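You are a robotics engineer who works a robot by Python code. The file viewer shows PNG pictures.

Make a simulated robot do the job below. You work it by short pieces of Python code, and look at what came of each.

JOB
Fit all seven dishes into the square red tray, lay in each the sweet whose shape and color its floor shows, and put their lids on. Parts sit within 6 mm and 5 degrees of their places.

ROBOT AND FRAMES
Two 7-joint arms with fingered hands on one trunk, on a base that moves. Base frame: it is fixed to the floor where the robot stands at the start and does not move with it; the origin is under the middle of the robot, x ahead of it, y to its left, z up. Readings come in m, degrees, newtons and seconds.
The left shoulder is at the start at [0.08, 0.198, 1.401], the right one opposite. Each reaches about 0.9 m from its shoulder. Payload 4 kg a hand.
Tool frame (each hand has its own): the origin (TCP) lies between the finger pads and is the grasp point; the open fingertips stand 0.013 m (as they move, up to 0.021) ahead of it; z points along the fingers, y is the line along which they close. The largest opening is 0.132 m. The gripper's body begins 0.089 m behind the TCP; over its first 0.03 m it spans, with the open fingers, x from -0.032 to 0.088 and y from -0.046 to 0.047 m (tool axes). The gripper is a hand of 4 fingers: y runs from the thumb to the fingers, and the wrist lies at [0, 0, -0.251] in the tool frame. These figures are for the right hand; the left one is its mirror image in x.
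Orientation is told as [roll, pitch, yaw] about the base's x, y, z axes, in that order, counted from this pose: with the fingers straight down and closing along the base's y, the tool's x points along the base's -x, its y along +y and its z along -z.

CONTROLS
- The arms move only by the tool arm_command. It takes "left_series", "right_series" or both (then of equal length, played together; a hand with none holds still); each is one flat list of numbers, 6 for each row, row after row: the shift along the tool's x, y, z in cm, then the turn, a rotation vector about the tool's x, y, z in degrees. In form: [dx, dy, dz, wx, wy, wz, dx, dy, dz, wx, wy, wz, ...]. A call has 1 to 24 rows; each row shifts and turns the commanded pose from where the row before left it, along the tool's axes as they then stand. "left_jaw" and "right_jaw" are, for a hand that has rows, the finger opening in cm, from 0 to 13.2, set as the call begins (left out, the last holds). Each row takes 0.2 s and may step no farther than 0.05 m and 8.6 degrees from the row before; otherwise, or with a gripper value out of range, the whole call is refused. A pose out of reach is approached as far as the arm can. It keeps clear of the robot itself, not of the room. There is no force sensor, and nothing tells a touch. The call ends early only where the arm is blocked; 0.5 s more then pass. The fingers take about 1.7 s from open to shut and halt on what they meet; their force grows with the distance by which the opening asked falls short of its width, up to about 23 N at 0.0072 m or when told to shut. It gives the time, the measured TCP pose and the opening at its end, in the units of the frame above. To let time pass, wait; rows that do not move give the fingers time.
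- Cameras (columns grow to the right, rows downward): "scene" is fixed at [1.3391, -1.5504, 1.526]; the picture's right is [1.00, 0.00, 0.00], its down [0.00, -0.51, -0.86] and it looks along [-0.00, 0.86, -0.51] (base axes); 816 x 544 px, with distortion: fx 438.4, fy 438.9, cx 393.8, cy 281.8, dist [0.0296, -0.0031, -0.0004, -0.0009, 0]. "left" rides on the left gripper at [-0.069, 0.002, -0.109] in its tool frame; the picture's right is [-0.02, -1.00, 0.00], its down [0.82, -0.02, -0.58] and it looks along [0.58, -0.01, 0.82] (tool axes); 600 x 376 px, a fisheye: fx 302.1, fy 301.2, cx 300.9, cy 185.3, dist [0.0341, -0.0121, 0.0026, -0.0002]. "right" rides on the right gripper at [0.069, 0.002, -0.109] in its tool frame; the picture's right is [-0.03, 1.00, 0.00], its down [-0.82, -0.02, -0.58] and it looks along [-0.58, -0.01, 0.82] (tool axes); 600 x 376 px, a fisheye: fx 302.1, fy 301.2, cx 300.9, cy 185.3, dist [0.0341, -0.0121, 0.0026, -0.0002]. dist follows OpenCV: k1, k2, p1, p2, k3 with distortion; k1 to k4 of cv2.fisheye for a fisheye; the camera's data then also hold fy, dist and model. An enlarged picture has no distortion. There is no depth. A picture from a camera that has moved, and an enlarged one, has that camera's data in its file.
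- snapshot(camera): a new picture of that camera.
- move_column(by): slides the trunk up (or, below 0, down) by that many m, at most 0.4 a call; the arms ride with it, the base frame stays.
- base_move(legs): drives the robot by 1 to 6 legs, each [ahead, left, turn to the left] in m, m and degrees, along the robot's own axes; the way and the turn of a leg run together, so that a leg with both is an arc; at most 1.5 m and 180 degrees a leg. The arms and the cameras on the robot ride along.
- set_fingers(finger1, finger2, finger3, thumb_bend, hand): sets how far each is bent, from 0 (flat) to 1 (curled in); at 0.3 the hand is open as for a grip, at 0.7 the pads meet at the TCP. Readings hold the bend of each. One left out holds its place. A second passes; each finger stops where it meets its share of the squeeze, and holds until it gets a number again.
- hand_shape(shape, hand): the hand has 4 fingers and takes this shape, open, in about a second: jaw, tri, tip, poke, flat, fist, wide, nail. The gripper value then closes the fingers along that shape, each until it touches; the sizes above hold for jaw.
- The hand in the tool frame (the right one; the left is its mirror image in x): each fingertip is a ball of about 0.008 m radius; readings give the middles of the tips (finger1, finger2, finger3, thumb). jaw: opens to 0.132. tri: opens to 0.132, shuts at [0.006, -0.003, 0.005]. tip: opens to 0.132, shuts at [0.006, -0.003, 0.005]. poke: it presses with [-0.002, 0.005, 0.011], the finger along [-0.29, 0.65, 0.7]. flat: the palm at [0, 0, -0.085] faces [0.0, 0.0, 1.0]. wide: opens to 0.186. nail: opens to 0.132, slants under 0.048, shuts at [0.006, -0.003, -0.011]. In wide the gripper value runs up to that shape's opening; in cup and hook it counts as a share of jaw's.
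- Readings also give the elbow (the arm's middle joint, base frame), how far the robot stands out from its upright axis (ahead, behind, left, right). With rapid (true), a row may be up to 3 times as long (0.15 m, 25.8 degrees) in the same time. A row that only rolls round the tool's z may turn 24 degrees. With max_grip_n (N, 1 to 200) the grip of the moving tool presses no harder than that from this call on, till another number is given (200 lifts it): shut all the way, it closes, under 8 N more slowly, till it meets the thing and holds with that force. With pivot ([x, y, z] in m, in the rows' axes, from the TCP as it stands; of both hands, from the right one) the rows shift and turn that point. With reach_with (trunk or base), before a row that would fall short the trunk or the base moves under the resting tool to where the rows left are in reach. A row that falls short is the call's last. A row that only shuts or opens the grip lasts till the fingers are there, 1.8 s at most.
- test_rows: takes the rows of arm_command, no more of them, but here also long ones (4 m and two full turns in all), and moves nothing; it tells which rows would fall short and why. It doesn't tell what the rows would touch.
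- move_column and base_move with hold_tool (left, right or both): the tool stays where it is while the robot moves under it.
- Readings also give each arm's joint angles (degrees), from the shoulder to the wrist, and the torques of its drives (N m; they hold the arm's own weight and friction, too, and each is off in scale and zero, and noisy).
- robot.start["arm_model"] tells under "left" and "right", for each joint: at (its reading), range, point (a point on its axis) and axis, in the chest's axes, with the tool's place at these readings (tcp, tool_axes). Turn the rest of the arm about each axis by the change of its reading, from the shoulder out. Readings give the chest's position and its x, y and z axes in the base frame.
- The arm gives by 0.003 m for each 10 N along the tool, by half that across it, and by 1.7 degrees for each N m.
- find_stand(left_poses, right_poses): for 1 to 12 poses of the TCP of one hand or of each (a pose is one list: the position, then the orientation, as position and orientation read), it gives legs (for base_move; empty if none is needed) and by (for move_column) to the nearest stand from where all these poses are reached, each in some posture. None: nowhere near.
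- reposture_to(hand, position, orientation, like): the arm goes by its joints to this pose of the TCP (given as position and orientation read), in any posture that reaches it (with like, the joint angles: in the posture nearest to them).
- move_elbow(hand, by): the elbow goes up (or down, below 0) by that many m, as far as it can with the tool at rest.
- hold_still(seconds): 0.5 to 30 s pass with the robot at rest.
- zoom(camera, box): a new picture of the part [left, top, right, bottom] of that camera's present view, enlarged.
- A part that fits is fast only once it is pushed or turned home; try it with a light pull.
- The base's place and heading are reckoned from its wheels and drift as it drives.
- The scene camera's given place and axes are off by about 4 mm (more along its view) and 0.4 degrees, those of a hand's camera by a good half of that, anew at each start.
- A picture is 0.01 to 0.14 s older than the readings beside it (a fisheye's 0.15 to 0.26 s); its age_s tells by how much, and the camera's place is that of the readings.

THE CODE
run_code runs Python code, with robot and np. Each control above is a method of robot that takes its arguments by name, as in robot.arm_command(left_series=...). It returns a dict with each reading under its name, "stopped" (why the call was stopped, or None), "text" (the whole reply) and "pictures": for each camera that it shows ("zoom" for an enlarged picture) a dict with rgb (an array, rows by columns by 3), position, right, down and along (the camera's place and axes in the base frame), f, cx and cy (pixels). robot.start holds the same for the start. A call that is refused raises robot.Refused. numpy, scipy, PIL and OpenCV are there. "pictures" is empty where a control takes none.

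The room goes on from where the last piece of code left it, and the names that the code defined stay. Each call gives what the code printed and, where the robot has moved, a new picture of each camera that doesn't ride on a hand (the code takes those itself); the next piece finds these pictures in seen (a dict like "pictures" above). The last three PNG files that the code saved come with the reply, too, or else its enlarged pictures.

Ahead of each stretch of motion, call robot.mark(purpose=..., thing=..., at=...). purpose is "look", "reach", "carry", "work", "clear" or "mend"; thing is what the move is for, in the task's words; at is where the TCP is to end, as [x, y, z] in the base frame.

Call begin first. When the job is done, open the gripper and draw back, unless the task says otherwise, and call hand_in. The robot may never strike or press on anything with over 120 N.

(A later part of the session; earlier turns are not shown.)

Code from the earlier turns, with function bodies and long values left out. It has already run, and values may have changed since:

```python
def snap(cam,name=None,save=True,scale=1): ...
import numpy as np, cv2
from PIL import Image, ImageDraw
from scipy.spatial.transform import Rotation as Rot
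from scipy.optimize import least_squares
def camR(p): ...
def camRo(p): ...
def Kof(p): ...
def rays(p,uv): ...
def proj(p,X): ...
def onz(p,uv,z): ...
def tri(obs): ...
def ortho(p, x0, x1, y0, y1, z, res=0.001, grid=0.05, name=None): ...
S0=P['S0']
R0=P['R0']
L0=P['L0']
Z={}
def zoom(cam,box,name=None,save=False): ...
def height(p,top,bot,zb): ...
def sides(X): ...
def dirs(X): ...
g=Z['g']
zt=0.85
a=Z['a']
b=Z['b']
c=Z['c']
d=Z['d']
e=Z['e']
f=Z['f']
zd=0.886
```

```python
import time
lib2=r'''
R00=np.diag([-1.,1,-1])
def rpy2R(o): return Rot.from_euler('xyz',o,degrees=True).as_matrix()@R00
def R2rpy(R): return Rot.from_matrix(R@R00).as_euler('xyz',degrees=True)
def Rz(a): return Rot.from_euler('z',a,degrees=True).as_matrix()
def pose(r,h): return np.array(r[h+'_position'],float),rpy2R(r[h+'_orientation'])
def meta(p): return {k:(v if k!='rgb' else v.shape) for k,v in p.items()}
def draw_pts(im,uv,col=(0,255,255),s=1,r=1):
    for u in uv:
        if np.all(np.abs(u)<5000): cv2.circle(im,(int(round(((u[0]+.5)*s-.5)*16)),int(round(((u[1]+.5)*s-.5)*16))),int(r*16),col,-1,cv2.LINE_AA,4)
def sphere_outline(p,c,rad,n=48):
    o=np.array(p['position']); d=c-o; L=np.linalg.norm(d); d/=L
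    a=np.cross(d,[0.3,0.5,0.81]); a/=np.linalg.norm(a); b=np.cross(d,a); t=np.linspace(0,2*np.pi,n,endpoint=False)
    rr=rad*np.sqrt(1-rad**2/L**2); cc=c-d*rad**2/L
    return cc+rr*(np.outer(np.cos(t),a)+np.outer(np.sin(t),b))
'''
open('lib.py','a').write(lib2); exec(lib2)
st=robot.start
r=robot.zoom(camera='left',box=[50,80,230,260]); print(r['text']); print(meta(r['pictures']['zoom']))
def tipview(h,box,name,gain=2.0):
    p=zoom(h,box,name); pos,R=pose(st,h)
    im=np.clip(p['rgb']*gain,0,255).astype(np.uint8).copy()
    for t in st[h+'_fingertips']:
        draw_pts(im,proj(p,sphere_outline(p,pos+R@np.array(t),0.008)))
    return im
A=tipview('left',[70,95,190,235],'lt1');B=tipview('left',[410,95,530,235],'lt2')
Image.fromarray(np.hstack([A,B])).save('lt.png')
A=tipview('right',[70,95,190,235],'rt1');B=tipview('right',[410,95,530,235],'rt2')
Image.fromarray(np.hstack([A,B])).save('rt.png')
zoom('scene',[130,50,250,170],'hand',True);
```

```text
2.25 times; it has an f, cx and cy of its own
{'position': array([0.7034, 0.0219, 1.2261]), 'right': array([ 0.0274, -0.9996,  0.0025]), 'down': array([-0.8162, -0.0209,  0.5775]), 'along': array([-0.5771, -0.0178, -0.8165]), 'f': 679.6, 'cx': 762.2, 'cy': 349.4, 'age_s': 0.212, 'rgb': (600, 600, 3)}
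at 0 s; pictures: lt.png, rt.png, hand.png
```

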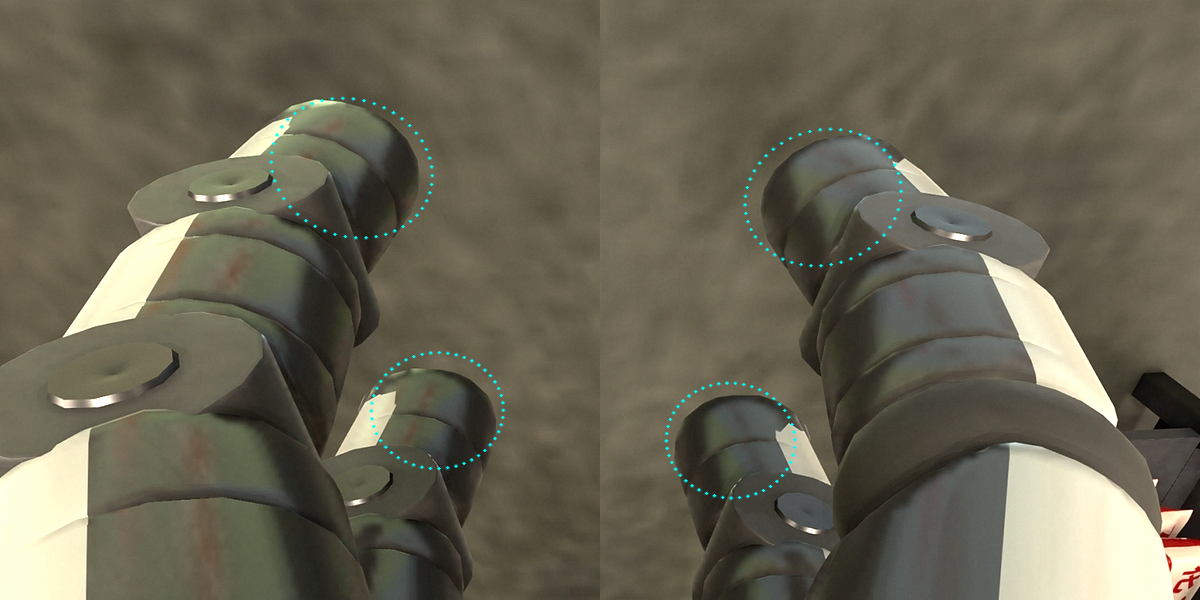

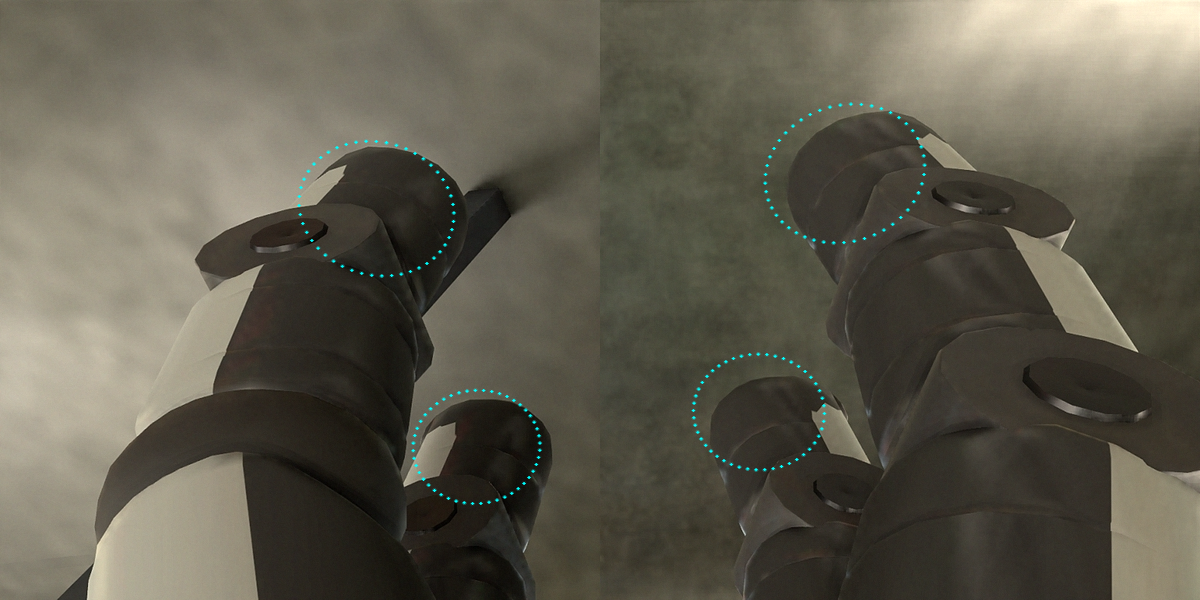

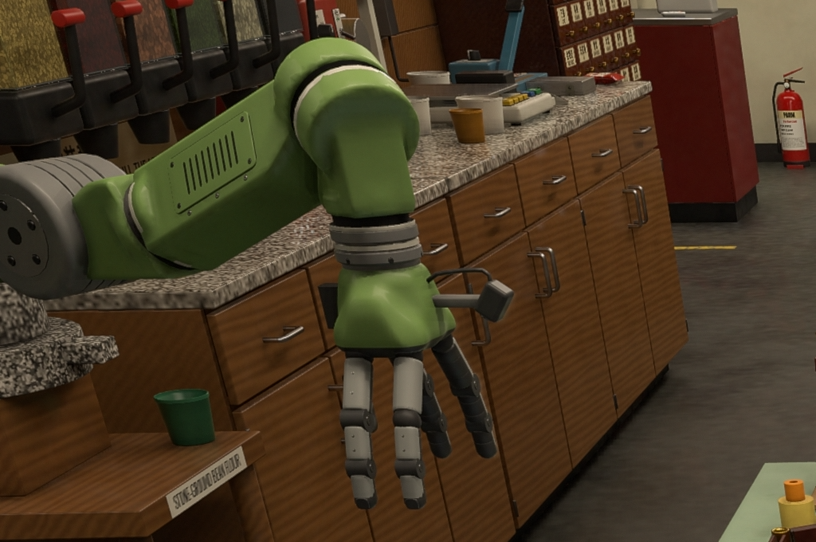

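```python
lib3=r'''
from scipy.ndimage import map_coordinates, gaussian_filter
def R2(a): a=np.radians(a); return np.array([[np.cos(a),-np.sin(a)],[np.sin(a),np.cos(a)]])
def inset(V,g):
    V=np.array(V,float); n=len(V); out=[]
    for i in range(n):
        a=V[i]-V[i-1]; b=V[(i+1)%n]-V[i]; a/=np.linalg.norm(a); b/=np.linalg.norm(b)
        na=np.array([-a[1],a[0]]); nb=np.array([-b[1],b[0]])
        out.append(V[i]+g*(na+nb)/(1+na@nb))
    return np.array(out)
def shape(kind,S=0.24):
    # ccw, origin at centroid, edge 0 = hypotenuse / long side, running along +x at the bottom
    q=S/4
    if kind in 'LMS':
        h={'L':S/2,'M':S/2/np.sqrt(2),'S':S/4}[kind]; V=np.array([[-h,0],[h,0],[0,h]])
    elif kind=='Q': a=q*np.sqrt(2); V=np.array([[0,0],[a,0],[a,a],[0,a]])
    elif kind=='P': V=np.array([[0,0],[2*q,0],[3*q,q],[q,q]])
    elif kind=='p': V=np.array([[0,0],[2*q,0],[q,q],[-q,q]])
    elif kind=='T': V=np.array([[0,0],[S,0],[S,S],[0,S]])
    return V-V.mean(0)
def place(V,x,y,a,z): W=V@R2(a).T+[x,y]; return np.c_[W,np.full(len(W),z)]
def fitpose2(V,X):
    X=np.array(X)[:,:2]; c=X.mean(0); A=V-V.mean(0); B=X-c
    a=np.degrees(np.arctan2(np.sum(A[:,0]*B[:,1]-A[:,1]*B[:,0]),np.sum(A*B))); c=c-R2(a)@V.mean(0)
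    return np.array([c[0],c[1],a])
def loop_pts(W,n=24,m=0.06,edges=None):
    Pn=[];Tn=[]
    for i in range(len(W)):
        if edges is not None and i not in edges: continue
        a,b=W[i],W[(i+1)%len(W)]; t=np.linspace(m,1-m,n)[:,None]
        Pn.append(a+(b-a)*t); Tn.append(np.tile((b-a)/np.linalg.norm(b-a),(n,1)))
    return np.vstack(Pn),np.vstack(Tn)
def circ_pts(c,r,n=60,a0=0,a1=360):
    t=np.radians(np.linspace(a0,a1,n,endpoint=False))
    return np.array(c)+r*np.c_[np.cos(t),np.sin(t),0*t],np.c_[-np.sin(t),np.cos(t),0*t]
def chan(p,c,sig=0.8):
    key='_ch_'+c+str(sig)
    if key not in p:
        I=p['rgb'].astype(np.float32)
        if c=='lum': G=I.mean(2)
        elif c=='b': G=I[...,2]
        elif c=='r': G=I[...,0]
        elif c=='g': G=I[...,1]
        elif c=='red': G=255*(I[...,0]-I[...,2])/(I[...,0]+I[...,2]+30)
        elif c=='rg': G=255*(I[...,0]-I[...,1])/(I[...,0]+I[...,1]+30)
        elif c=='yel': G=255*(I[...,1]-I[...,2])/(I[...,1]+I[...,2]+30)
        elif c=='col': p[key]=[gaussian_filter(I[...,k],sig) for k in range(3)]; return p[key]
        p[key]=gaussian_filter(G,sig)
    return p[key]
def search(p,X,T,c,pol,w,thr=2.0):
    # pol=+1: channel rises toward the left of the tangent (seen from above, = inside of a ccw loop); 0: any
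    uv=proj(p,X); t=proj(p,X+T*2e-4)-uv; t/=np.linalg.norm(t,axis=1)[:,None]+1e-12
    n=np.c_[t[:,1],-t[:,0]]
    H,Wd=p['rgb'].shape[:2]; s=np.arange(-w-1,w+1.01,0.5)
    def prof(G):
        acc=0
        for k in (-2,-1,0,1,2):
            q=uv[:,None,:]+n[:,None,:]*s[None,:,None]+t[:,None,:]*k
            acc=acc+map_coordinates(G,[q[...,1],q[...,0]],order=1,mode='nearest')
        return np.gradient(acc/5,0.5,axis=1)
    if c=='col': g=np.sqrt(sum(prof(G)**2 for G in chan(p,c))/3)
    else:
        g=prof(chan(p,c)); g=np.abs(g) if pol==0 else g*pol
    gw=g*np.exp(-0.5*(s/(1.2*w))**2); k=np.argmax(gw[:,1:-1],axis=1)+1; i=np.arange(len(k))
    a,b,cc=g[i,k-1],g[i,k],g[i,k+1]; off=np.clip(0.5*(a-cc)/np.minimum(a-2*b+cc,-1e-6),-1,1)
    d=s[k]+0.5*off; q=uv+n*d[:,None]
    ok=(b>thr)&(np.abs(d)<w)&(uv[:,0]>4)&(uv[:,0]<Wd-5)&(uv[:,1]>4)&(uv[:,1]<H-5)&(((X-p['position'])@np.array(p['along']))>0.01)
    if '_mask' in p:
        ok&=~p['_mask'][np.clip(uv[:,1].astype(int),0,H-1),np.clip(uv[:,0].astype(int),0,Wd-1)]
    return q,n,ok
def edgefit(fn,x0,ws=(10,6,4,3,2),prior=None,scale=None,thr=2.0,verbose=True,fs=0.7):
    # fn(x)-> list of (pic,X,T,channel,polarity)
    x=np.array(x0,float); scale=np.ones(len(x)) if scale is None else np.array(scale,float)
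    for w in ws:
        M=[search(p,X,T,c,pol,w,thr) for p,X,T,c,pol in fn(x)]
        def res(dx):
            xx=x+dx*scale
            r=[np.sum((proj(p,X[ok])-q[ok])*n[ok],1) for (p,X,T,c,pol),(q,n,ok) in zip(fn(xx),M)]
            if prior is not None: r.append(np.ravel(prior(xx)))
            r.append(dx*1e-3)
            return np.concatenate(r)
        s=least_squares(res,np.zeros(len(x)),loss='cauchy',f_scale=max(fs,w/5),diff_step=None,jac='2-point',max_nfev=30)
        x=x+s.x*scale
    N=sum(m[2].sum() for m in M); tot=sum(len(m[2]) for m in M); r=s.fun[:N]
    if verbose: print(f'  fit: {N}/{tot} pts, inl {np.sum(np.abs(r)<1)}, med {np.median(np.abs(r)):.2f}px')
    edgefit.M=M; edgefit.last=s
    return x
def overlay(items,name=None,s=1,gain=1.0,r=1):
    ims={}
    for it in items:
        p=it[0]; k=id(p['rgb'])
        if k not in ims:
            im=np.clip(p['rgb']*gain,0,255).astype(np.uint8)
            ims[k]=np.ascontiguousarray(cv2.resize(im,None,fx=s,fy=s,interpolation=cv2.INTER_CUBIC) if s!=1 else im)
        X=it[1]; X=X[((X-p['position'])@np.array(p['along']))>0.01]
        if len(X): draw_pts(ims[k],proj(p,X),s=s,r=r)
    L=list(ims.values())
    if name: Image.fromarray(tile(L)).save(name+'.png')
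    return L
def tile(L,cols=2):
    if len(L)==1: return L[0]
    h=max(i.shape[0] for i in L); w=max(i.shape[1] for i in L); rows=(len(L)+cols-1)//cols
    out=np.zeros((rows*h,cols*w,3),np.uint8)
    for k,i in enumerate(L): out[k//cols*h:k//cols*h+i.shape[0],k%cols*w:k%cols*w+i.shape[1]]=i
    return out
'''
open('lib.py','a').write(lib3); exec(lib3)
zd=0.882
init={'LA':('L',a,[(477,122),(417,336),(678,212)]),'SA':('S',b,[(186,164),(444,134),(295,81)]),'SQ':('Q',c,[(246,273),(485,245),(445,93),(224,116)]),
 'LB':('L',d,[(279,378),(275,259),(101,327)]),'SB':('S',d,[(485,158),(618,138),(528,130)]),'M':('M',e,[(551,317),(258,328),(453,394)]),
 'PA':('P',d,[(442,195),(442,243),(519,206),(516,168)])}
items=[];D0={}
for nm,(k,p,uv) in init.items():
    X=onz(p,uv,zd); x0=fitpose2(shape(k),X)
    def fn(x,k=k,p=p):
        V=shape(k); return [(p,*loop_pts(place(inset(V,x[3]),*x[:3],zd)),'lum',1),(p,*loop_pts(place(inset(V,x[4]),*x[:3],zd)),'lum',-1)]
    x=edgefit(fn,[*x0,0.0005,0.0035],scale=[1e-3,1e-3,1,1e-3,1e-3],ws=(5,4,3,2)); print(nm,x); D0[nm]=x; items+=fn(x)
overlay(items,'o',r=0.8);
```

```text
fit: 144/144 pts, inl 144, med 0.18px
LA [  1.019   -0.3339 -84.614    0.0002   0.0033]
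  fit: 144/144 pts, inl 144, med 0.13px
SA [ 1.2744 -0.5592 12.3942  0.0006  0.0036]
  fit: 192/192 pts, inl 192, med 0.22px
SQ [ 1.3028 -0.8312  9.9532  0.0005  0.0037]
  fit: 144/144 pts, inl 144, med 0.24px
LB [  0.8462   0.1776 102.5319  -0.0001   0.0033]
  fit: 122/144 pts, inl 117, med 0.31px
SB [ 1.0199  0.592  28.5053 -0.0006  0.0039]
  fit: 144/144 pts, inl 144, med 0.15px
M [   1.7117   -0.2706 -174.7681    0.0003    0.0037]
  fit: 43/192 pts, inl 26, med 0.73px
PA [  0.9951   0.4325 -41.8789  -0.0005   0.0068]
at 0 s; pictures: o.png
```

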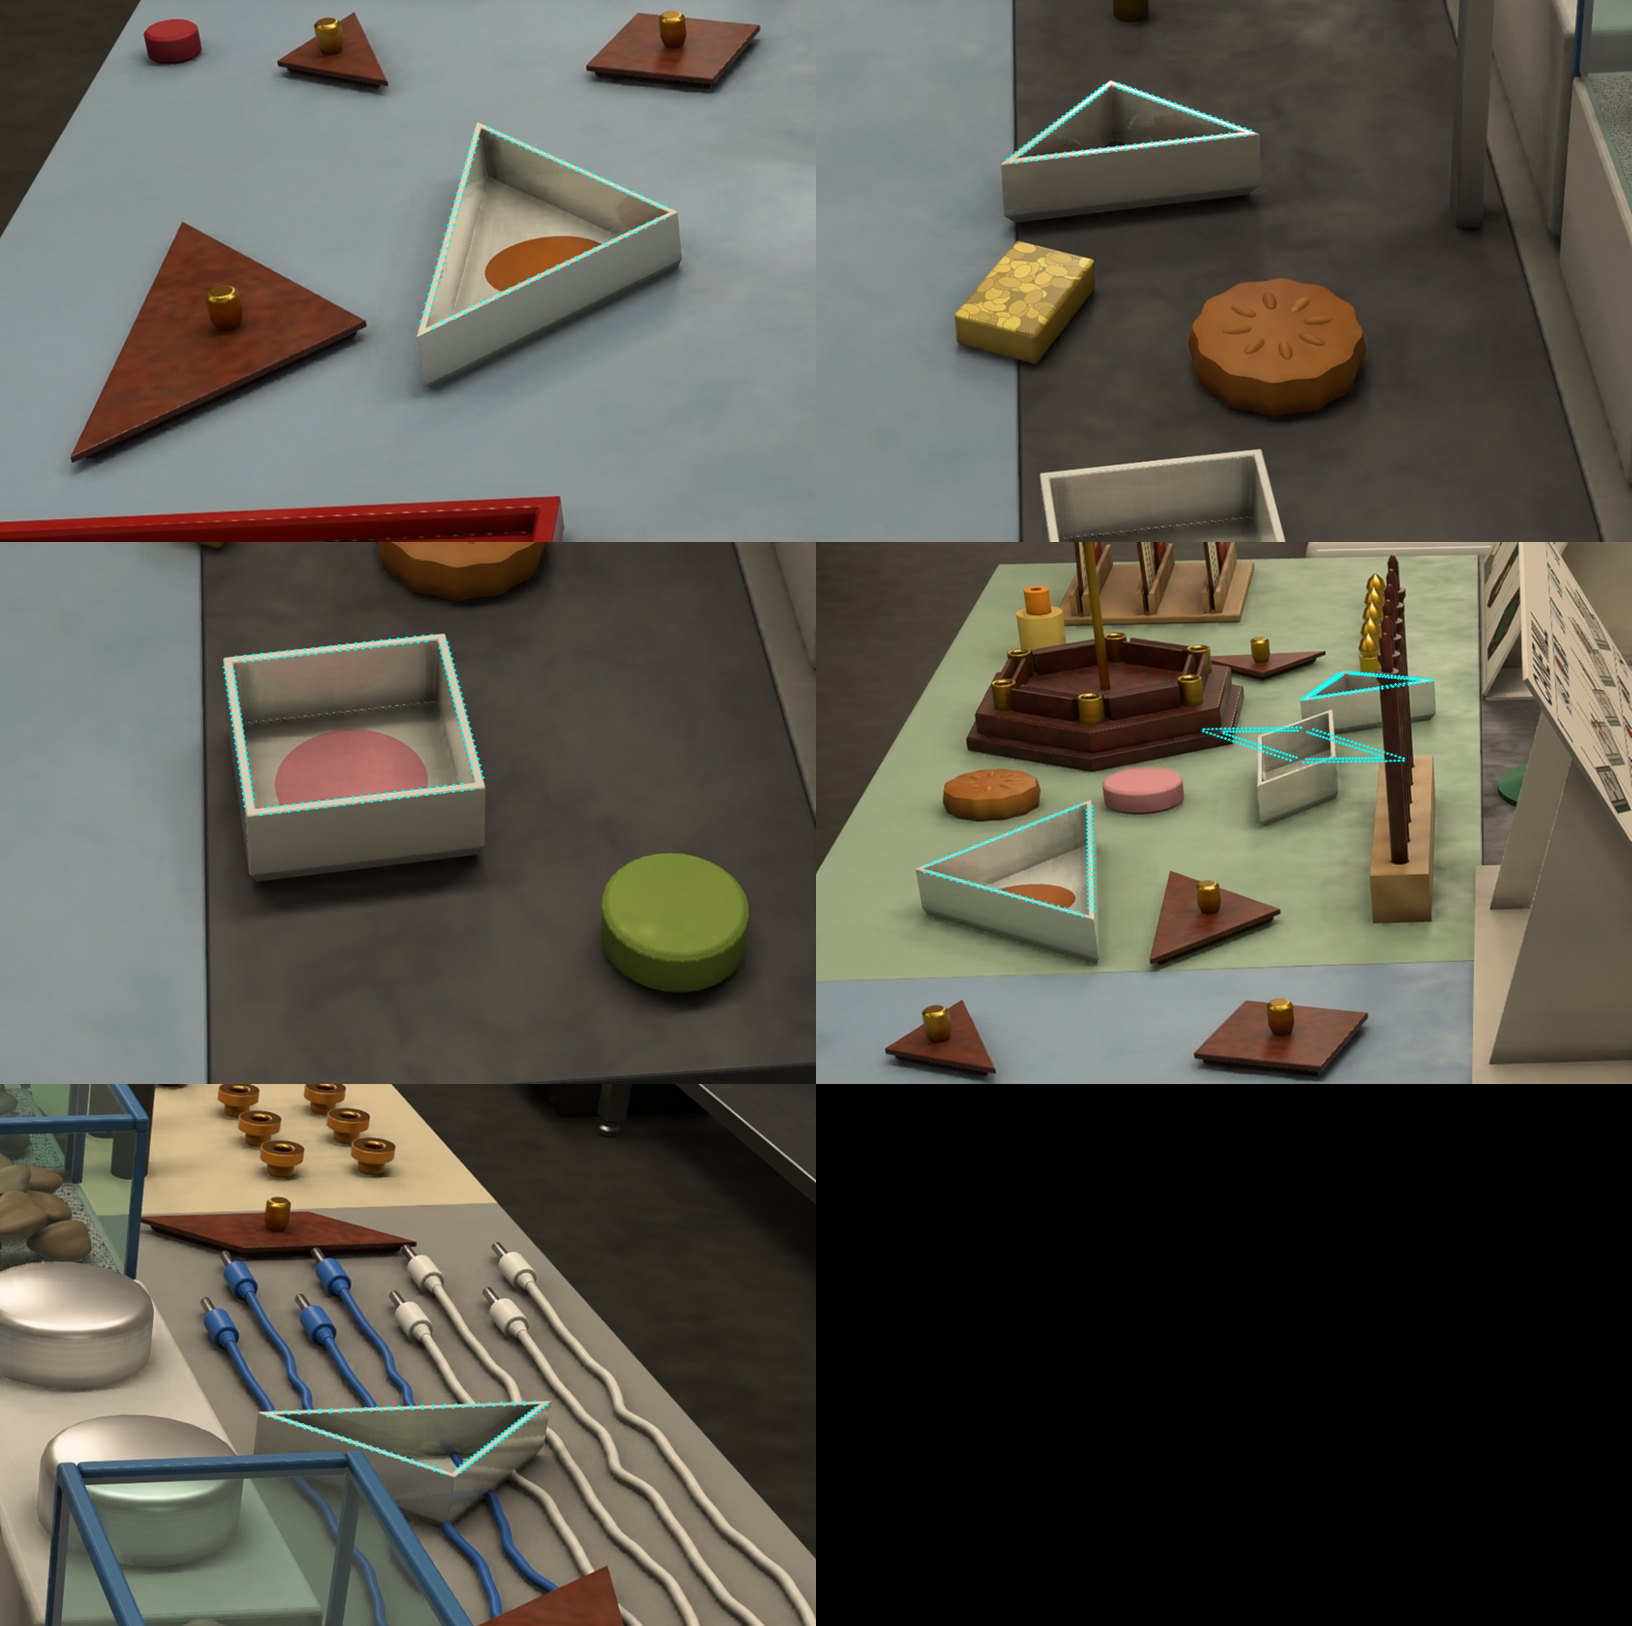

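```python
for n,aa,bb in [('col near',(128,729),(671,404)),('col far',(190,655),(533,404)),('estop',(282,663),(536,313)),('green btn',(221,737),(671,316))]:
    print(n,tri([(S0,np.array(aa)/2-0.25),(L0,np.array(bb)/2-0.25)]))
print('R0 floor things',onz(R0,np.array([(65,335),(1135,205),(333,265),(10,585),(65,640)])/2,0))
AM=robot.start['arm_model']
lib4=r'''
def rotax(a,t):
    K=np.array([[0,-a[2],a[1]],[a[2],0,-a[0]],[-a[1],a[0],0]]); return np.eye(3)+np.sin(t)*K+(1-np.cos(t))*K@K
def fk(h,q,allp=False):
    m=AM[h]; R=np.eye(3); t=np.zeros(3); pts=[]; axs=[]
    for i in range(7):
        a=np.array(m['axis'][i]); a=a/np.linalg.norm(a); p=np.array(m['point'][i])
        pts.append(R@p+t); axs.append(R@a)
        Ri=rotax(a,np.radians(q[i]-m['at'][i])); t=R@(p-Ri@p)+t; R=R@Ri
    P_=R@np.array(m['tcp'])+t; RR=R@np.array(m['tool_axes']).T
    return (P_,RR,np.array(pts),np.array(axs)) if allp else (P_,RR)
def ik(h,p,R,q0,wq=2e-4):
    lo,hi=np.array(AM[h]['range']).T; q0=np.clip(np.array(q0,float),lo+.5,hi-.5)
    def f(q):
        P_,RR=fk(h,q); return np.r_[(P_-p)*100,Rot.from_matrix(RR@R.T).as_rotvec()*30,(q-q0)*wq]
    s=least_squares(f,q0,bounds=(lo,hi),max_nfev=80); return s.x,np.linalg.norm(s.fun[:6])
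'''
open('lib.py','a').write(lib4); exec(lib4)
# reach with fingers down: radial distance vs TCP height below the chest
for dz in (-0.25,-0.3,-0.35,-0.4,-0.45,-0.5,-0.53):
    out=[]
    q=[0,30,40,40,110,150,0]
    for rr in np.arange(0.2,0.68,0.02):
        best=min((ik('right',np.array([0.0763+rr,-0.1963,dz]),R00,qq) for qq in (q,[0,-30,90,70,106,160,0])),key=lambda t:t[1])
        if best[1]<0.05: out.append((round(rr,2),best[0].round(0))); q=best[0]
    print(dz,out[0],out[-1])
X=onz(g,[(30,481),(712,441),(777,73),(228,98)],0.868); x0=fitpose2(shape('T',0.262),X)
def fn(x):
    return [(g,*loop_pts(place(shape('T',x[3]),*x[:3],0.868),edges=[2,3]),'red',1),(g,*loop_pts(place(shape('T',x[3]),*x[:3],0.868),edges=[0,1]),'r',1),(g,*loop_pts(place(shape('T',x[4]),*x[:3],0.868),edges=[2,3]),'r',-1)]
xT=edgefit(fn,[*x0,0.262,0.246],scale=[1e-3,1e-3,1,1e-3,1e-3],ws=(4,3,2),thr=1); print(xT)
overlay(fn(xT)+[(g,*loop_pts(place(shape('T',xT[4]),*xT[:3],0.868),edges=[0,1]))],'o',s=2,gain=1.5);
X=onz(d,[(442,195),(442,243),(519,206),(516,168)],zd); x0=fitpose2(shape('p'),X)
def fn(x,k='p',p=d):
    V=shape(k); return [(p,*loop_pts(place(inset(V,x[3]),*x[:3],zd)),'lum',1),(p,*loop_pts(place(inset(V,x[4]),*x[:3],zd)),'lum',-1)]
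D0['PA']=edgefit(fn,[*x0,0.0005,0.0035],scale=[1e-3,1e-3,1,1e-3,1e-3],ws=(5,4,3,2)); print(D0['PA'])
zoom('scene',[0,0,200,440],'rob',True);
```

```text
col near (array([-0.0331, -0.1366,  0.293 ]), [0.00042225166856455464, 0.0004222516685645367])
col far (array([-0.0644,  0.137 ,  0.2763]), [0.009232184411813102, 0.009232184411812972])
estop (array([0.1459, 0.1251, 0.2644]), [0.004933416520107923, 0.00493341652010809])
green btn (array([ 0.1426, -0.1247,  0.2585]), [0.004914379615186892, 0.0049143796151868155])
R0 floor things [[ 0.965  -1.9567  0.    ]
 [ 0.6535  1.0289  0.    ]
 [ 0.8324 -0.9483  0.    ]
 [ 2.6201 -3.9403  0.    ]
 [ 3.1912 -3.894   0.    ]]
-0.25 (np.float64(0.46), array([ -0.,   4.,  93.,  21., 106., 164.,  16.])) (np.float64(0.64), array([ -0.,  75.,   6.,  21., 134., 129.,  44.]))
-0.3 (np.float64(0.42), array([ -0., -13.,  92.,  39., 106., 164.,  16.])) (np.float64(0.64), array([ -0.,  73.,   3.,  22., 139., 121.,  49.]))
-0.35 (np.float64(0.24), array([ -0., -64.,  89.,  93., 106., 164.,  16.])) (np.float64(0.64), array([ -0.,  81., -12.,  19., 146., 107.,  56.]))
-0.4 (np.float64(0.2), array([ -0., -55.,  60., 113., 106., 164.,  16.])) (np.float64(0.62), array([ -0.,  61.,   1.,  30., 143., 113.,  53.]))
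-0.45 (np.float64(0.2), array([ -0., -39.,  33., 123., 112., 157.,  22.])) (np.float64(0.6), array([ -0.,  55.,  -3.,  38., 144., 111.,  54.]))
-0.5 (np.float64(0.2), array([ -0., -55.,  52., 102., 137., 124.,  47.])) (np.float64(0.58), array([ -0.,  45.,  11.,  27., 149., 101.,  59.]))
-0.53 (np.float64(0.2), array([ -0., -54.,  52.,  97., 141., 116.,  51.])) (np.float64(0.58), array([ -0.,  54.,   1.,  20., 154.,  90.,  64.]))
  fit: 144/144 pts, inl 131, med 0.31px
[ 0.962  -0.7168  5.255   0.2628  0.247 ]
  fit: 192/192 pts, inl 192, med 0.24px
[  0.9913   0.4285 -80.8166   0.0003   0.0036]
at 0 s; pictures: o.png, rob.png
```

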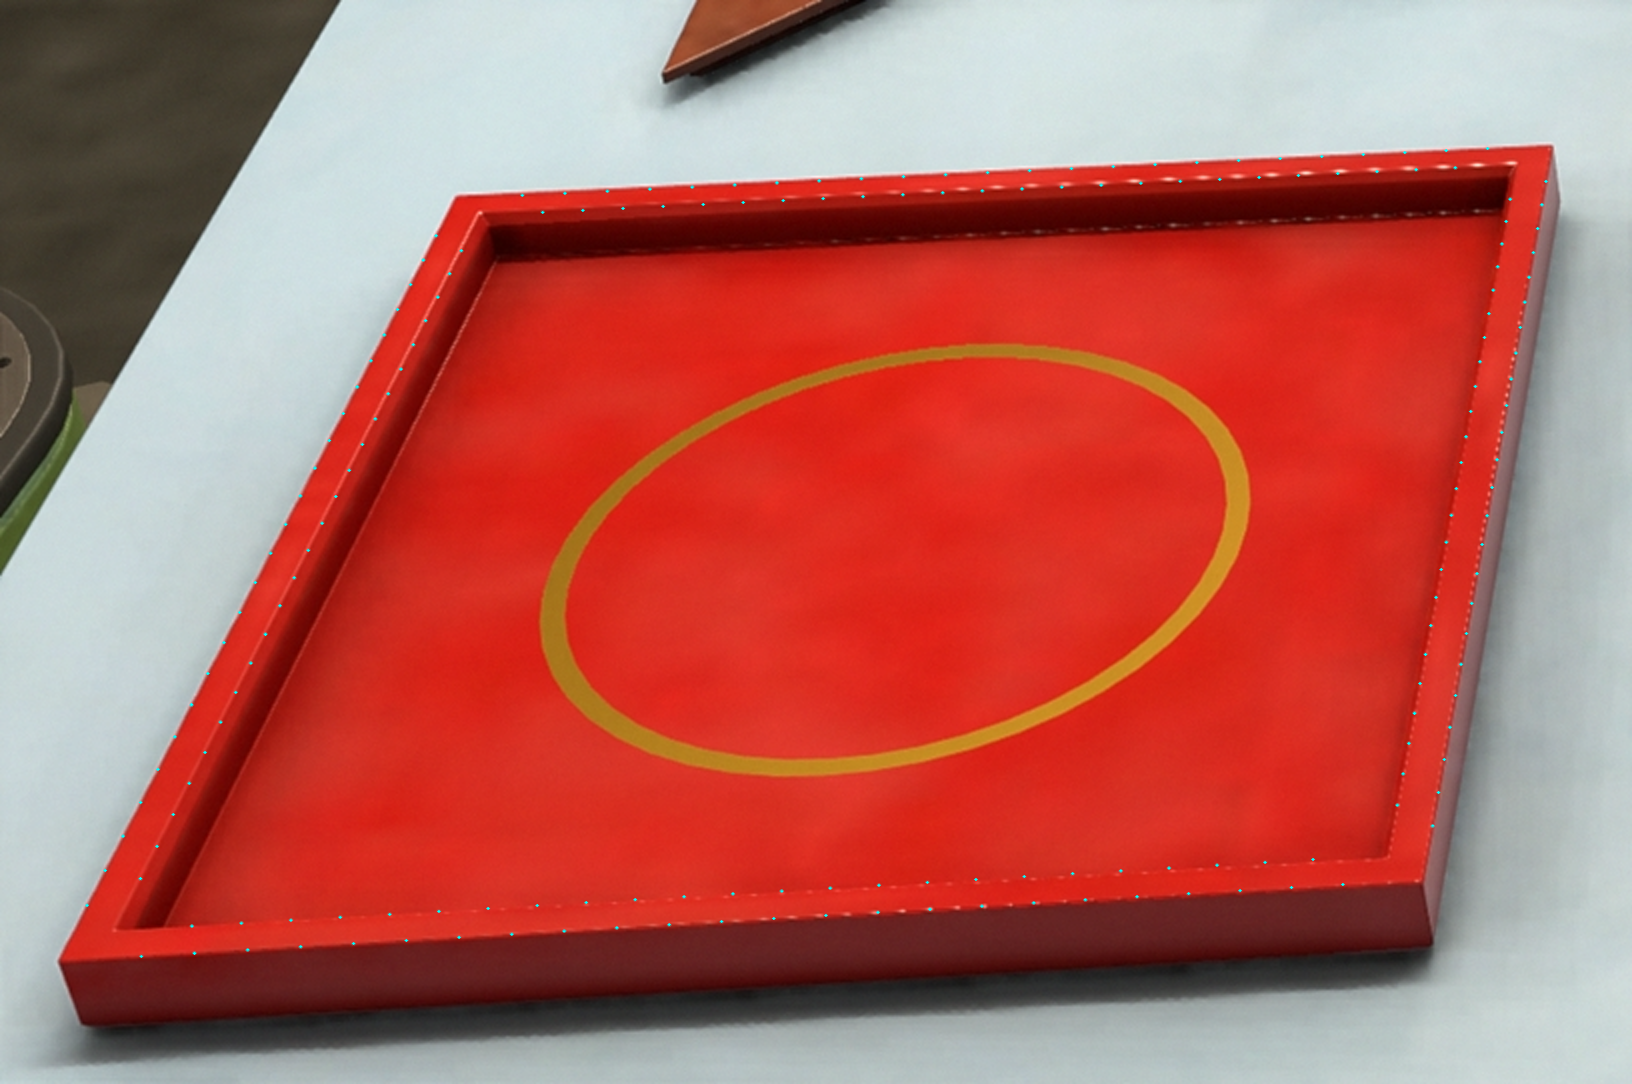

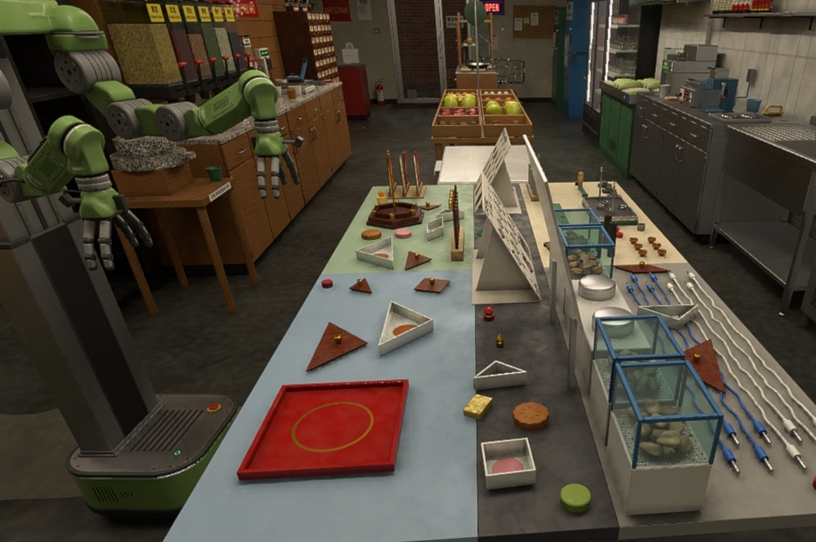

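```python
T0=np.array([0.7916,-1.0188]); TA=5.2
def W2T(X): X=np.array(X,float); Y=X.copy(); Y[...,:2]=(X[...,:2]-T0)@R2(TA); return Y
def T2W(X): X=np.array(X,float); Y=X.copy(); Y[...,:2]=X[...,:2]@R2(TA).T+T0; return Y
k=zoom('scene',[260,112,396,203],'k',True)
m=zoom('scene',[320,100,456,260],'m',True)
for nm,x in D0.items(): print(nm,W2T(x[:2]),x[2]-TA)
print('tray',W2T(xT[:2]))
# layout with even gaps
names=['L1','L2','M','S1','Q','S2','P']; kinds=dict(L1='L',L2='L',M='M',S1='S',Q='Q',S2='S',P='p')
nom={'L1':[(0,0),(4,0),(2,2)],'L2':[(0,4),(0,0),(2,2)],'M':[(2,4),(4,2),(4,4)],'S1':[(4,0),(4,2),(3,1)],'Q':[(4,2),(3,3),(2,2),(3,1)],'S2':[(3,3),(1,3),(2,2)],'P':[(2,4),(0,4),(1,3),(3,3)]}
RHO=270
NOM={n:((np.array(v,float)-2)*0.06)@R2(RHO).T for n,v in nom.items()}
NP={n:fitpose2(shape(kinds[n]),NOM[n]) for n in names}
for n in names: print(n,NP[n],np.abs(place(shape(kinds[n]),*NP[n],0)[:,:2]-NOM[n]).max())
from scipy.optimize import linprog
def sep(A,B):
    best=(-9,None)
    for Pq,Q,sg in ((A,B,1),(B,A,-1)):
        for i in range(len(Pq)):
            t=Pq[(i+1)%len(Pq)]-Pq[i]; n=np.array([t[1],-t[0]])/np.linalg.norm(t); s=np.min((Q-Pq[i])@n)
            if s>best[0]+1e-9: best=(s,n*sg)
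    return best
INS=0.0004; TIN=0.247
polys={n:place(inset(shape(kinds[n]),INS),*NP[n],0)[:,:2] for n in names}
A_=[];b_=[];lab=[]
for i,n in enumerate(names):
    for ax in (0,1):
        for sg in (1,-1):
            row=np.zeros(15); row[2*i+ax]=sg; row[14]=1; A_.append(row); b_.append(TIN/2-np.max(sg*polys[n][:,ax])); lab.append((n,'wall',ax,sg))
    for j in range(i+1,7):
        s,nn=sep(polys[n],polys[names[j]])
        if s<0.02:
            row=np.zeros(15); row[2*i:2*i+2]=nn; row[2*j:2*j+2]=-nn; row[14]=1; A_.append(row); b_.append(s); lab.append((n,names[j]))
A_=np.array(A_)[:,:14];b_=np.array(b_)
from scipy.optimize import minimize
o=minimize(lambda x:np.log(np.sum(np.exp(-(b_*1e3-A_@x)*2.0))),np.zeros(14)); off=o.x.reshape(7,2)*1e-3
print(off*1e3); gaps=b_-A_@off.ravel()
for l,gp in zip(lab,gaps):
    if gp<0.005: print(l,round(gp*1e3,2),end='; ')
LAY={n:NP[n]+[*off[i],0] for i,n in enumerate(names)}
```

```text
LA [0.2885 0.6615] -89.81397663725683
SA [0.5225 0.4139] 7.194234438984231
SQ [0.5261 0.1405] 4.753221947859118
LB [0.1628 1.1865] 97.33189777299336
SB [0.3733 1.5835] 23.30531482403329
M [0.9841 0.6617] -179.96807322616166
PA [0.3301 1.4233] -86.01657031026917
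tray [0.197  0.2853]
L1 [ -0.08   0.   -90.  ] 1.3877787807814457e-17
L2 [  0.     0.08 180.  ] 2.7755575615628914e-17
M [   0.08   -0.08 -135.  ] 1.9589721038791015e-17
S1 [-0.06 -0.1  -0.  ] 5.711933230976558e-18
Q [-0.   -0.06 45.  ] 8.782525108384077e-18
S2 [ 0.04 -0.   90.  ] 6.938893903907228e-18
P [ 0.09  0.03 90.  ] 1.3877787807814457e-17
[[-1.7803  1.136 ]
 [-0.3375  1.8696]
 [ 1.4726 -1.4726]
 [-1.8738 -1.6436]
 [-0.7927 -0.712 ]
 [ 0.3617  0.2799]
 [ 1.706   1.2065]]
('L1', 'wall', 0, -1) 2.12; ('L1', 'wall', 1, 1) 3.33; ('L1', 'L2') 2.34; ('L1', 'S1') 2.7; ('L1', 'Q') 2.81; ('L1', 'S2') 2.92; ('L2', 'wall', 0, 1) 4.8; ('L2', 'wall', 0, -1) 4.13; ('L2', 'wall', 1, 1) 2.03; ('L2', 'Q') 2.95; ('L2', 'S2') 2.42; ('L2', 'P') 2.71; ('M', 'wall', 0, 1) 2.43; ('M', 'wall', 1, -1) 2.43; ('M', 'S1') 3.61; ('M', 'Q') 2.94; ('M', 'S2') 3.39; ('M', 'P') 2.53; ('S1', 'wall', 0, -1) 2.59; ('S1', 'wall', 1, -1) 2.26; ('S1', 'Q') 2.22; ('Q', 'wall', 1, -1) 3.35; ('Q', 'S2') 2.32; ('Q', 'P') 4.49; ('S2', 'P') 2.14; ('P', 'wall', 0, 1) 2.19; ('P', 'wall', 1, 1) 3.26;
at 0 s; pictures: k.png, m.png
```

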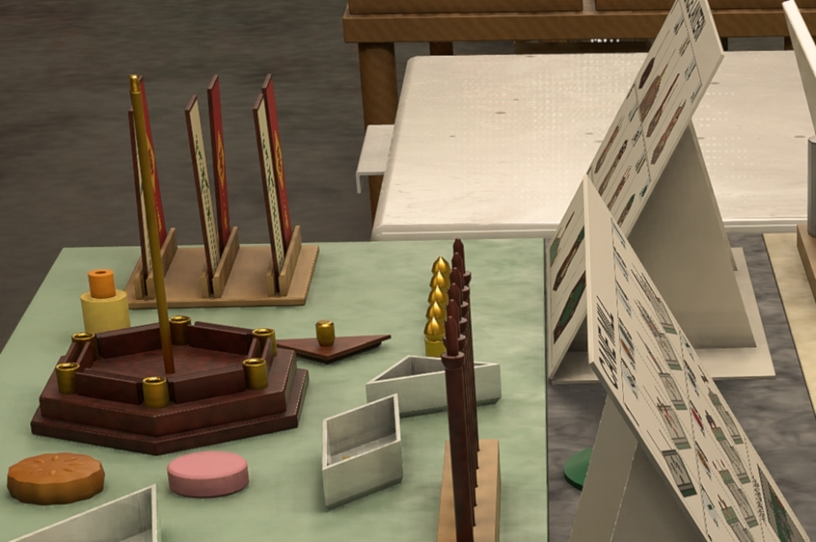

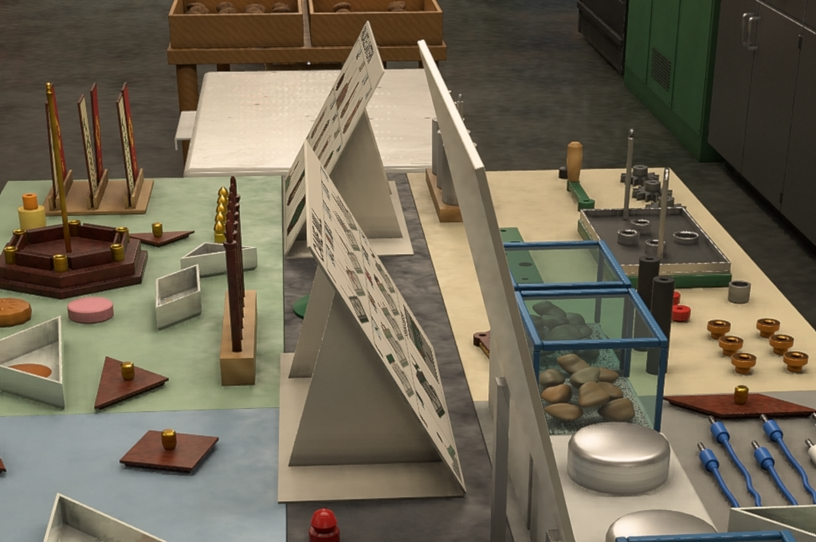

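```python
def up(p,bot,zb,top):
    B=onz(p,[bot],zb)[0]; return W2T(B[:2]).round(3), round(zb+height(p,top,bot,zb),3)
print('pole',up(k,(168,372),0.885,(135,75)))
print('pav front',W2T(onz(k,[(153,452),(31,432),(300,428)],0.85)))
print('rack near',W2T(onz(d,[(558,379),(615,378)],0.85)),up(d,(558,379),0.85,(556,333)),'far',W2T(onz(d,[(564,215),(617,214)],0.895)))
print('post1',up(d,(584,320),0.895,(571,95)))
print('last post top',W2T(onz(d,[(577,13)],1.07)))
print('finial',W2T(onz(k,[(433,318),(441,257)],0.91)))
print('panels',W2T(onz(k,[(128,310),(305,304),(319,248)],0.85)),up(k,(213,297),0.86,(192,96)))
print('card base',W2T(onz(m,[(278,501),(465,495)],0.85)),up(m,(320,470),0.85,(310,272)))
print('board',up(S0,(429,317),0.85,(431,261)))
print('lidSB',W2T(onz(k,[(327,361),(390,335),(260,341)],0.86)))
print('tank',up(S0,(475,417),0.85,(481,341)),W2T(onz(S0,[(475,417),(533,414)],0.85)))
```

```text
pole (array([0.165, 1.578]), np.float64(1.118))
pav front [[0.1605 1.4801 0.85  ]
 [0.0558 1.5395 0.85  ]
 [0.2722 1.5309 0.85  ]]
rack near [[0.3971 1.1334 0.85  ]
 [0.4362 1.1318 0.85  ]] (array([0.397, 1.133]), np.float64(0.883)) far [[0.398  1.3505 0.895 ]
 [0.4376 1.3494 0.895 ]]
post1 (array([0.418, 1.126]), np.float64(1.048))
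last post top [[0.4217 1.2493 1.07  ]]
finial [[0.3807 1.6282 0.91  ]
 [0.3814 1.8252 0.91  ]]
panels [[0.0867 1.8944 0.85  ]
 [0.2487 1.9005 0.85  ]
 [0.2474 2.1047 0.85  ]] (array([0.166, 1.895]), np.float64(1.04))
card base [[0.4641 0.8081 0.85  ]
 [0.6564 0.8055 0.85  ]] (array([0.509, 0.879]), np.float64(1.066))
board (array([0.674, 0.371]), np.float64(1.019))
lidSB [[0.2847 1.6821 0.86  ]
 [0.335  1.7565 0.86  ]
 [0.2218 1.7477 0.86  ]]
tank (array([0.712, 0.022]), np.float64(1.039)) [[0.7117 0.0224 0.85  ]
 [0.8293 0.0205 0.85  ]]
at 0 s; pictures: none, as the robot has not moved
```

```python
def rel(stand,uvz,yaw):
    p=(np.array(uvz[:2])-stand[:2])@R2(stand[2]); return [float(p[0]),float(p[1]),float(uvz[2]),0.,0.,float((yaw-stand[2]+180)%360-180)]
def chk(stand,h,uvz,yaw):
    ps=rel(np.array(stand,float),uvz,yaw)
    r=robot.find_stand(**{h+'_poses':[ps]})
    return np.round(ps,3).tolist(),r['text'].replace('\n',' ')
G=(-0.13,1.12,25)
print(chk(G,'left',(0.381,1.565,0.88),23)); print(chk(G,'right',(0.362,1.395,0.88),94))
for N in [(-0.12,0.5,0),(-0.2,0.5,0)]:
    print(N)
    for h,nm,pt,yw in [('left','S2',(0.257,0.285,0.885),90),('right','P',(0.317,0.345,0.885),90),('left','LA',(0.249,0.66,0.88),90),('left','L1',(0.077,0.285,0.885),90),('right','L1',(0.077,0.285,0.885),90),('left','LB',(0.202,1.19,0.88),97),('left','L2',(0.197,0.405,0.885),180),
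       ('right','SA',(0.525,0.394,0.88),7),('right','S1',(0.137,0.165,0.885),0),('right','SQ',(0.485,0.137,0.88),95),('right','Q',(0.227,0.195,0.885),45)]:
        print(h,nm,chk(N,h,pt,yw))
```

```text
([0.651, 0.187, 0.88, 0.0, 0.0, -2.0], 'legs: [[0.15, 0.0, 0.0]] by: 0.0')
([0.562, 0.041, 0.88, 0.0, 0.0, 69.0], 'legs: [[0.075, 0.075, 0.0]] by: 0.0')
(-0.12, 0.5, 0)
left S2 ([0.377, -0.215, 0.885, 0.0, 0.0, 90.0], 'legs: [] by: -0.2')
right P ([0.437, -0.155, 0.885, 0.0, 0.0, 90.0], 'legs: [] by: 0.0')
left LA ([0.369, 0.16, 0.88, 0.0, 0.0, 90.0], 'legs: [] by: 0.0')
left L1 ([0.197, -0.215, 0.885, 0.0, 0.0, 90.0], 'legs: [[0.0, -0.075, 0.0]] by: 0.0')
right L1 ([0.197, -0.215, 0.885, 0.0, 0.0, 90.0], 'legs: [[0.0, -0.075, 0.0]] by: 0.0')
left LB ([0.322, 0.69, 0.88, 0.0, 0.0, 97.0], 'legs: [[0.0, 0.075, 0.0]] by: -0.1')
left L2 ([0.317, -0.095, 0.885, 0.0, 0.0, -180.0], 'legs: [] by: 0.0')
right SA ([0.645, -0.106, 0.88, 0.0, 0.0, 7.0], 'legs: [[0.15, 0.0, 0.0]] by: 0.0')
right S1 ([0.257, -0.335, 0.885, 0.0, 0.0, 0.0], 'legs: [] by: 0.0')
right SQ ([0.605, -0.363, 0.88, 0.0, 0.0, 95.0], 'legs: [[0.075, 0.0, 0.0]] by: -0.1')
right Q ([0.347, -0.305, 0.885, 0.0, 0.0, 45.0], 'legs: [] by: 0.0')
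(-0.2, 0.5, 0)
left S2 ([0.457, -0.215, 0.885, 0.0, 0.0, 90.0], 'legs: [[0.075, -0.075, 0.0]] by: -0.1')
right P ([0.517, -0.155, 0.885, 0.0, 0.0, 90.0], 'legs: [] by: 0.0')
left LA ([0.449, 0.16, 0.88, 0.0, 0.0, 90.0], 'legs: [] by: 0.0')
left L1 ([0.277, -0.215, 0.885, 0.0, 0.0, 90.0], 'legs: [[0.0, -0.075, 0.0]] by: 0.0')
right L1 ([0.277, -0.215, 0.885, 0.0, 0.0, 90.0], 'legs: [] by: 0.0')
left LB ([0.402, 0.69, 0.88, 0.0, 0.0, 97.0], 'legs: [[0.075, 0.075, 0.0]] by: -0.1')
left L2 ([0.397, -0.095, 0.885, 0.0, 0.0, -180.0], 'legs: [] by: 0.0')
right SA ([0.725, -0.106, 0.88, 0.0, 0.0, 7.0], 'legs: [[0.225, 0.0, 0.0]] by: 0.0')
right S1 ([0.337, -0.335, 0.885, 0.0, 0.0, 0.0], 'legs: [] by: 0.0')
right SQ ([0.685, -0.363, 0.88, 0.0, 0.0, 95.0], 'legs: [[0.15, 0.0, 0.0]] by: -0.1')
right Q ([0.427, -0.305, 0.885, 0.0, 0.0, 45.0], 'legs: [] by: 0.0')
at 0 s; pictures: scene
```

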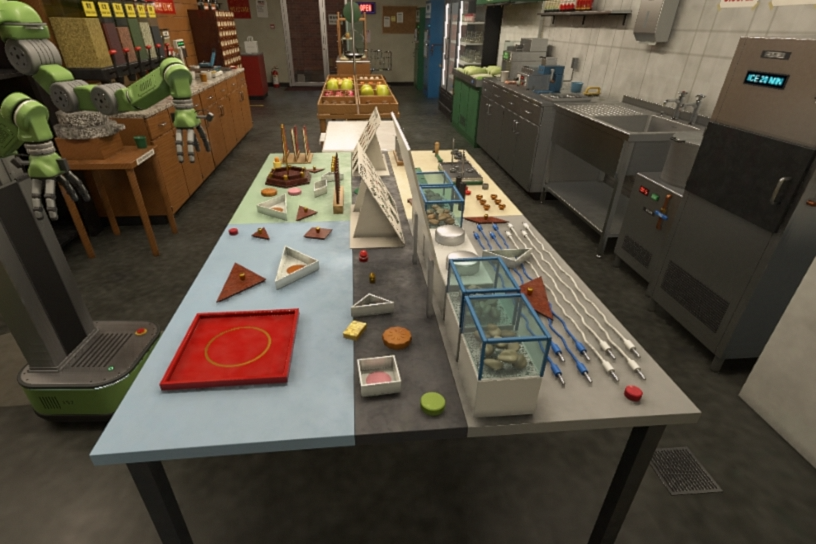

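```python
def rows_between(poses):
    out=[]
    for (p0,Ra),(p1,Rb) in zip(poses[:-1],poses[1:]):
        out+=list(Ra.T@(p1-p0)*100)+list(np.degrees(Rot.from_matrix(Ra.T@Rb).as_rotvec()))
    return [float(v) for v in out]
def trow(h,wps,s=None):
    s=s or st
    poses=[pose(s,h)]+[(np.array(w[:3],float),rpy2R([0,0,w[3]])) for w in wps]
    r=robot.test_rows(**{h+'_series':rows_between(poses)}); return r['text'].replace('\n',' ')
for rr in (0.53,0.55,0.57,0.59):
    print(rr,trow('left',[(0.08+rr,0.2,1.05,0),(0.08+rr,0.2,0.88,0)]))
print(trow('left',[(0.5,0.1,1.0,90),(0.377,-0.215,1.0,90),(0.377,-0.215,0.885,90)]))
print(trow('right',[(0.3,-0.3,1.0,45),(0.197,-0.215,1.0,90),(0.197,-0.215,0.885,90)]))
print(trow('right',[(0.3,-0.3,1.0,45),(0.24,-0.215,1.0,90),(0.24,-0.215,0.885,90)]))
print(trow('right',[(0.3,-0.3,1.0,45),(0.24,-0.115,1.0,90),(0.24,-0.115,0.885,90)]))
print(trow('left',[(0.5,0.1,1.0,90),(0.24,-0.115,1.0,90),(0.24,-0.115,0.885,90)]))
```

```text
0.53 every row is in reach left fingertips at the last pose, as now bent (base frame): [[0.627, 0.274, 0.875], [0.591, 0.274, 0.875], [0.591, 0.126, 0.876], [0.627, 0.126, 0.876]]
0.55 every row is in reach left fingertips at the last pose, as now bent (base frame): [[0.647, 0.274, 0.876], [0.611, 0.274, 0.875], [0.611, 0.126, 0.876], [0.647, 0.126, 0.876]]
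0.57 every row is in reach left fingertips at the last pose, as now bent (base frame): [[0.667, 0.274, 0.876], [0.631, 0.274, 0.875], [0.631, 0.126, 0.876], [0.667, 0.126, 0.876]]
0.59 every row is in reach left fingertips at the last pose, as now bent (base frame): [[0.687, 0.274, 0.876], [0.651, 0.274, 0.876], [0.651, 0.126, 0.876], [0.687, 0.126, 0.876]]
every row is in reach left fingertips at the last pose, as now bent (base frame): [[0.302, -0.197, 0.881], [0.302, -0.233, 0.881], [0.45, -0.233, 0.881], [0.45, -0.197, 0.881]]
right hand would fall short: row 1, 2, 3 (row 1: the arm would meet the robot's body; short by 0.102 m and 42.0 degrees; no clear posture reaches the last pose from here; it does with the base -0.071 m ahead and 0.071 to the left; it does with the tool turned by [-11.0, -11.0, 0.0] degrees about the base axes; with reach_with the robot looks for a place from which the rows are in reach) right fingertips at the last pose, as now bent (base frame): [[0.122, -0.232, 0.88], [0.122, -0.196, 0.88], [0.27, -0.196, 0.88], [0.27, -0.232, 0.88]]
right hand would fall short: row 1, 2, 3 (row 1: the arm would meet the robot's body; short by 0.102 m and 42.0 degrees; another posture of the arm reaches the last pose; with reach_with the robot looks for a place from which the rows are in reach) right fingertips at the last pose, as now bent (base frame): [[0.165, -0.232, 0.88], [0.165, -0.196, 0.88], [0.313, -0.196, 0.88], [0.313, -0.232, 0.88]]
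right hand would fall short: row 1, 2, 3 (row 1: the arm would meet the robot's body; short by 0.102 m and 42.0 degrees; another posture of the arm reaches the last pose; with reach_with the robot looks for a place from which the rows are in reach) right fingertips at the last pose, as now bent (base frame): [[0.165, -0.132, 0.88], [0.165, -0.096, 0.88], [0.313, -0.096, 0.88], [0.313, -0.132, 0.88]]
every row is in reach left fingertips at the last pose, as now bent (base frame): [[0.165, -0.098, 0.881], [0.165, -0.134, 0.881], [0.313, -0.133, 0.881], [0.313, -0.097, 0.881]]
at 0 s; pictures: scene
```

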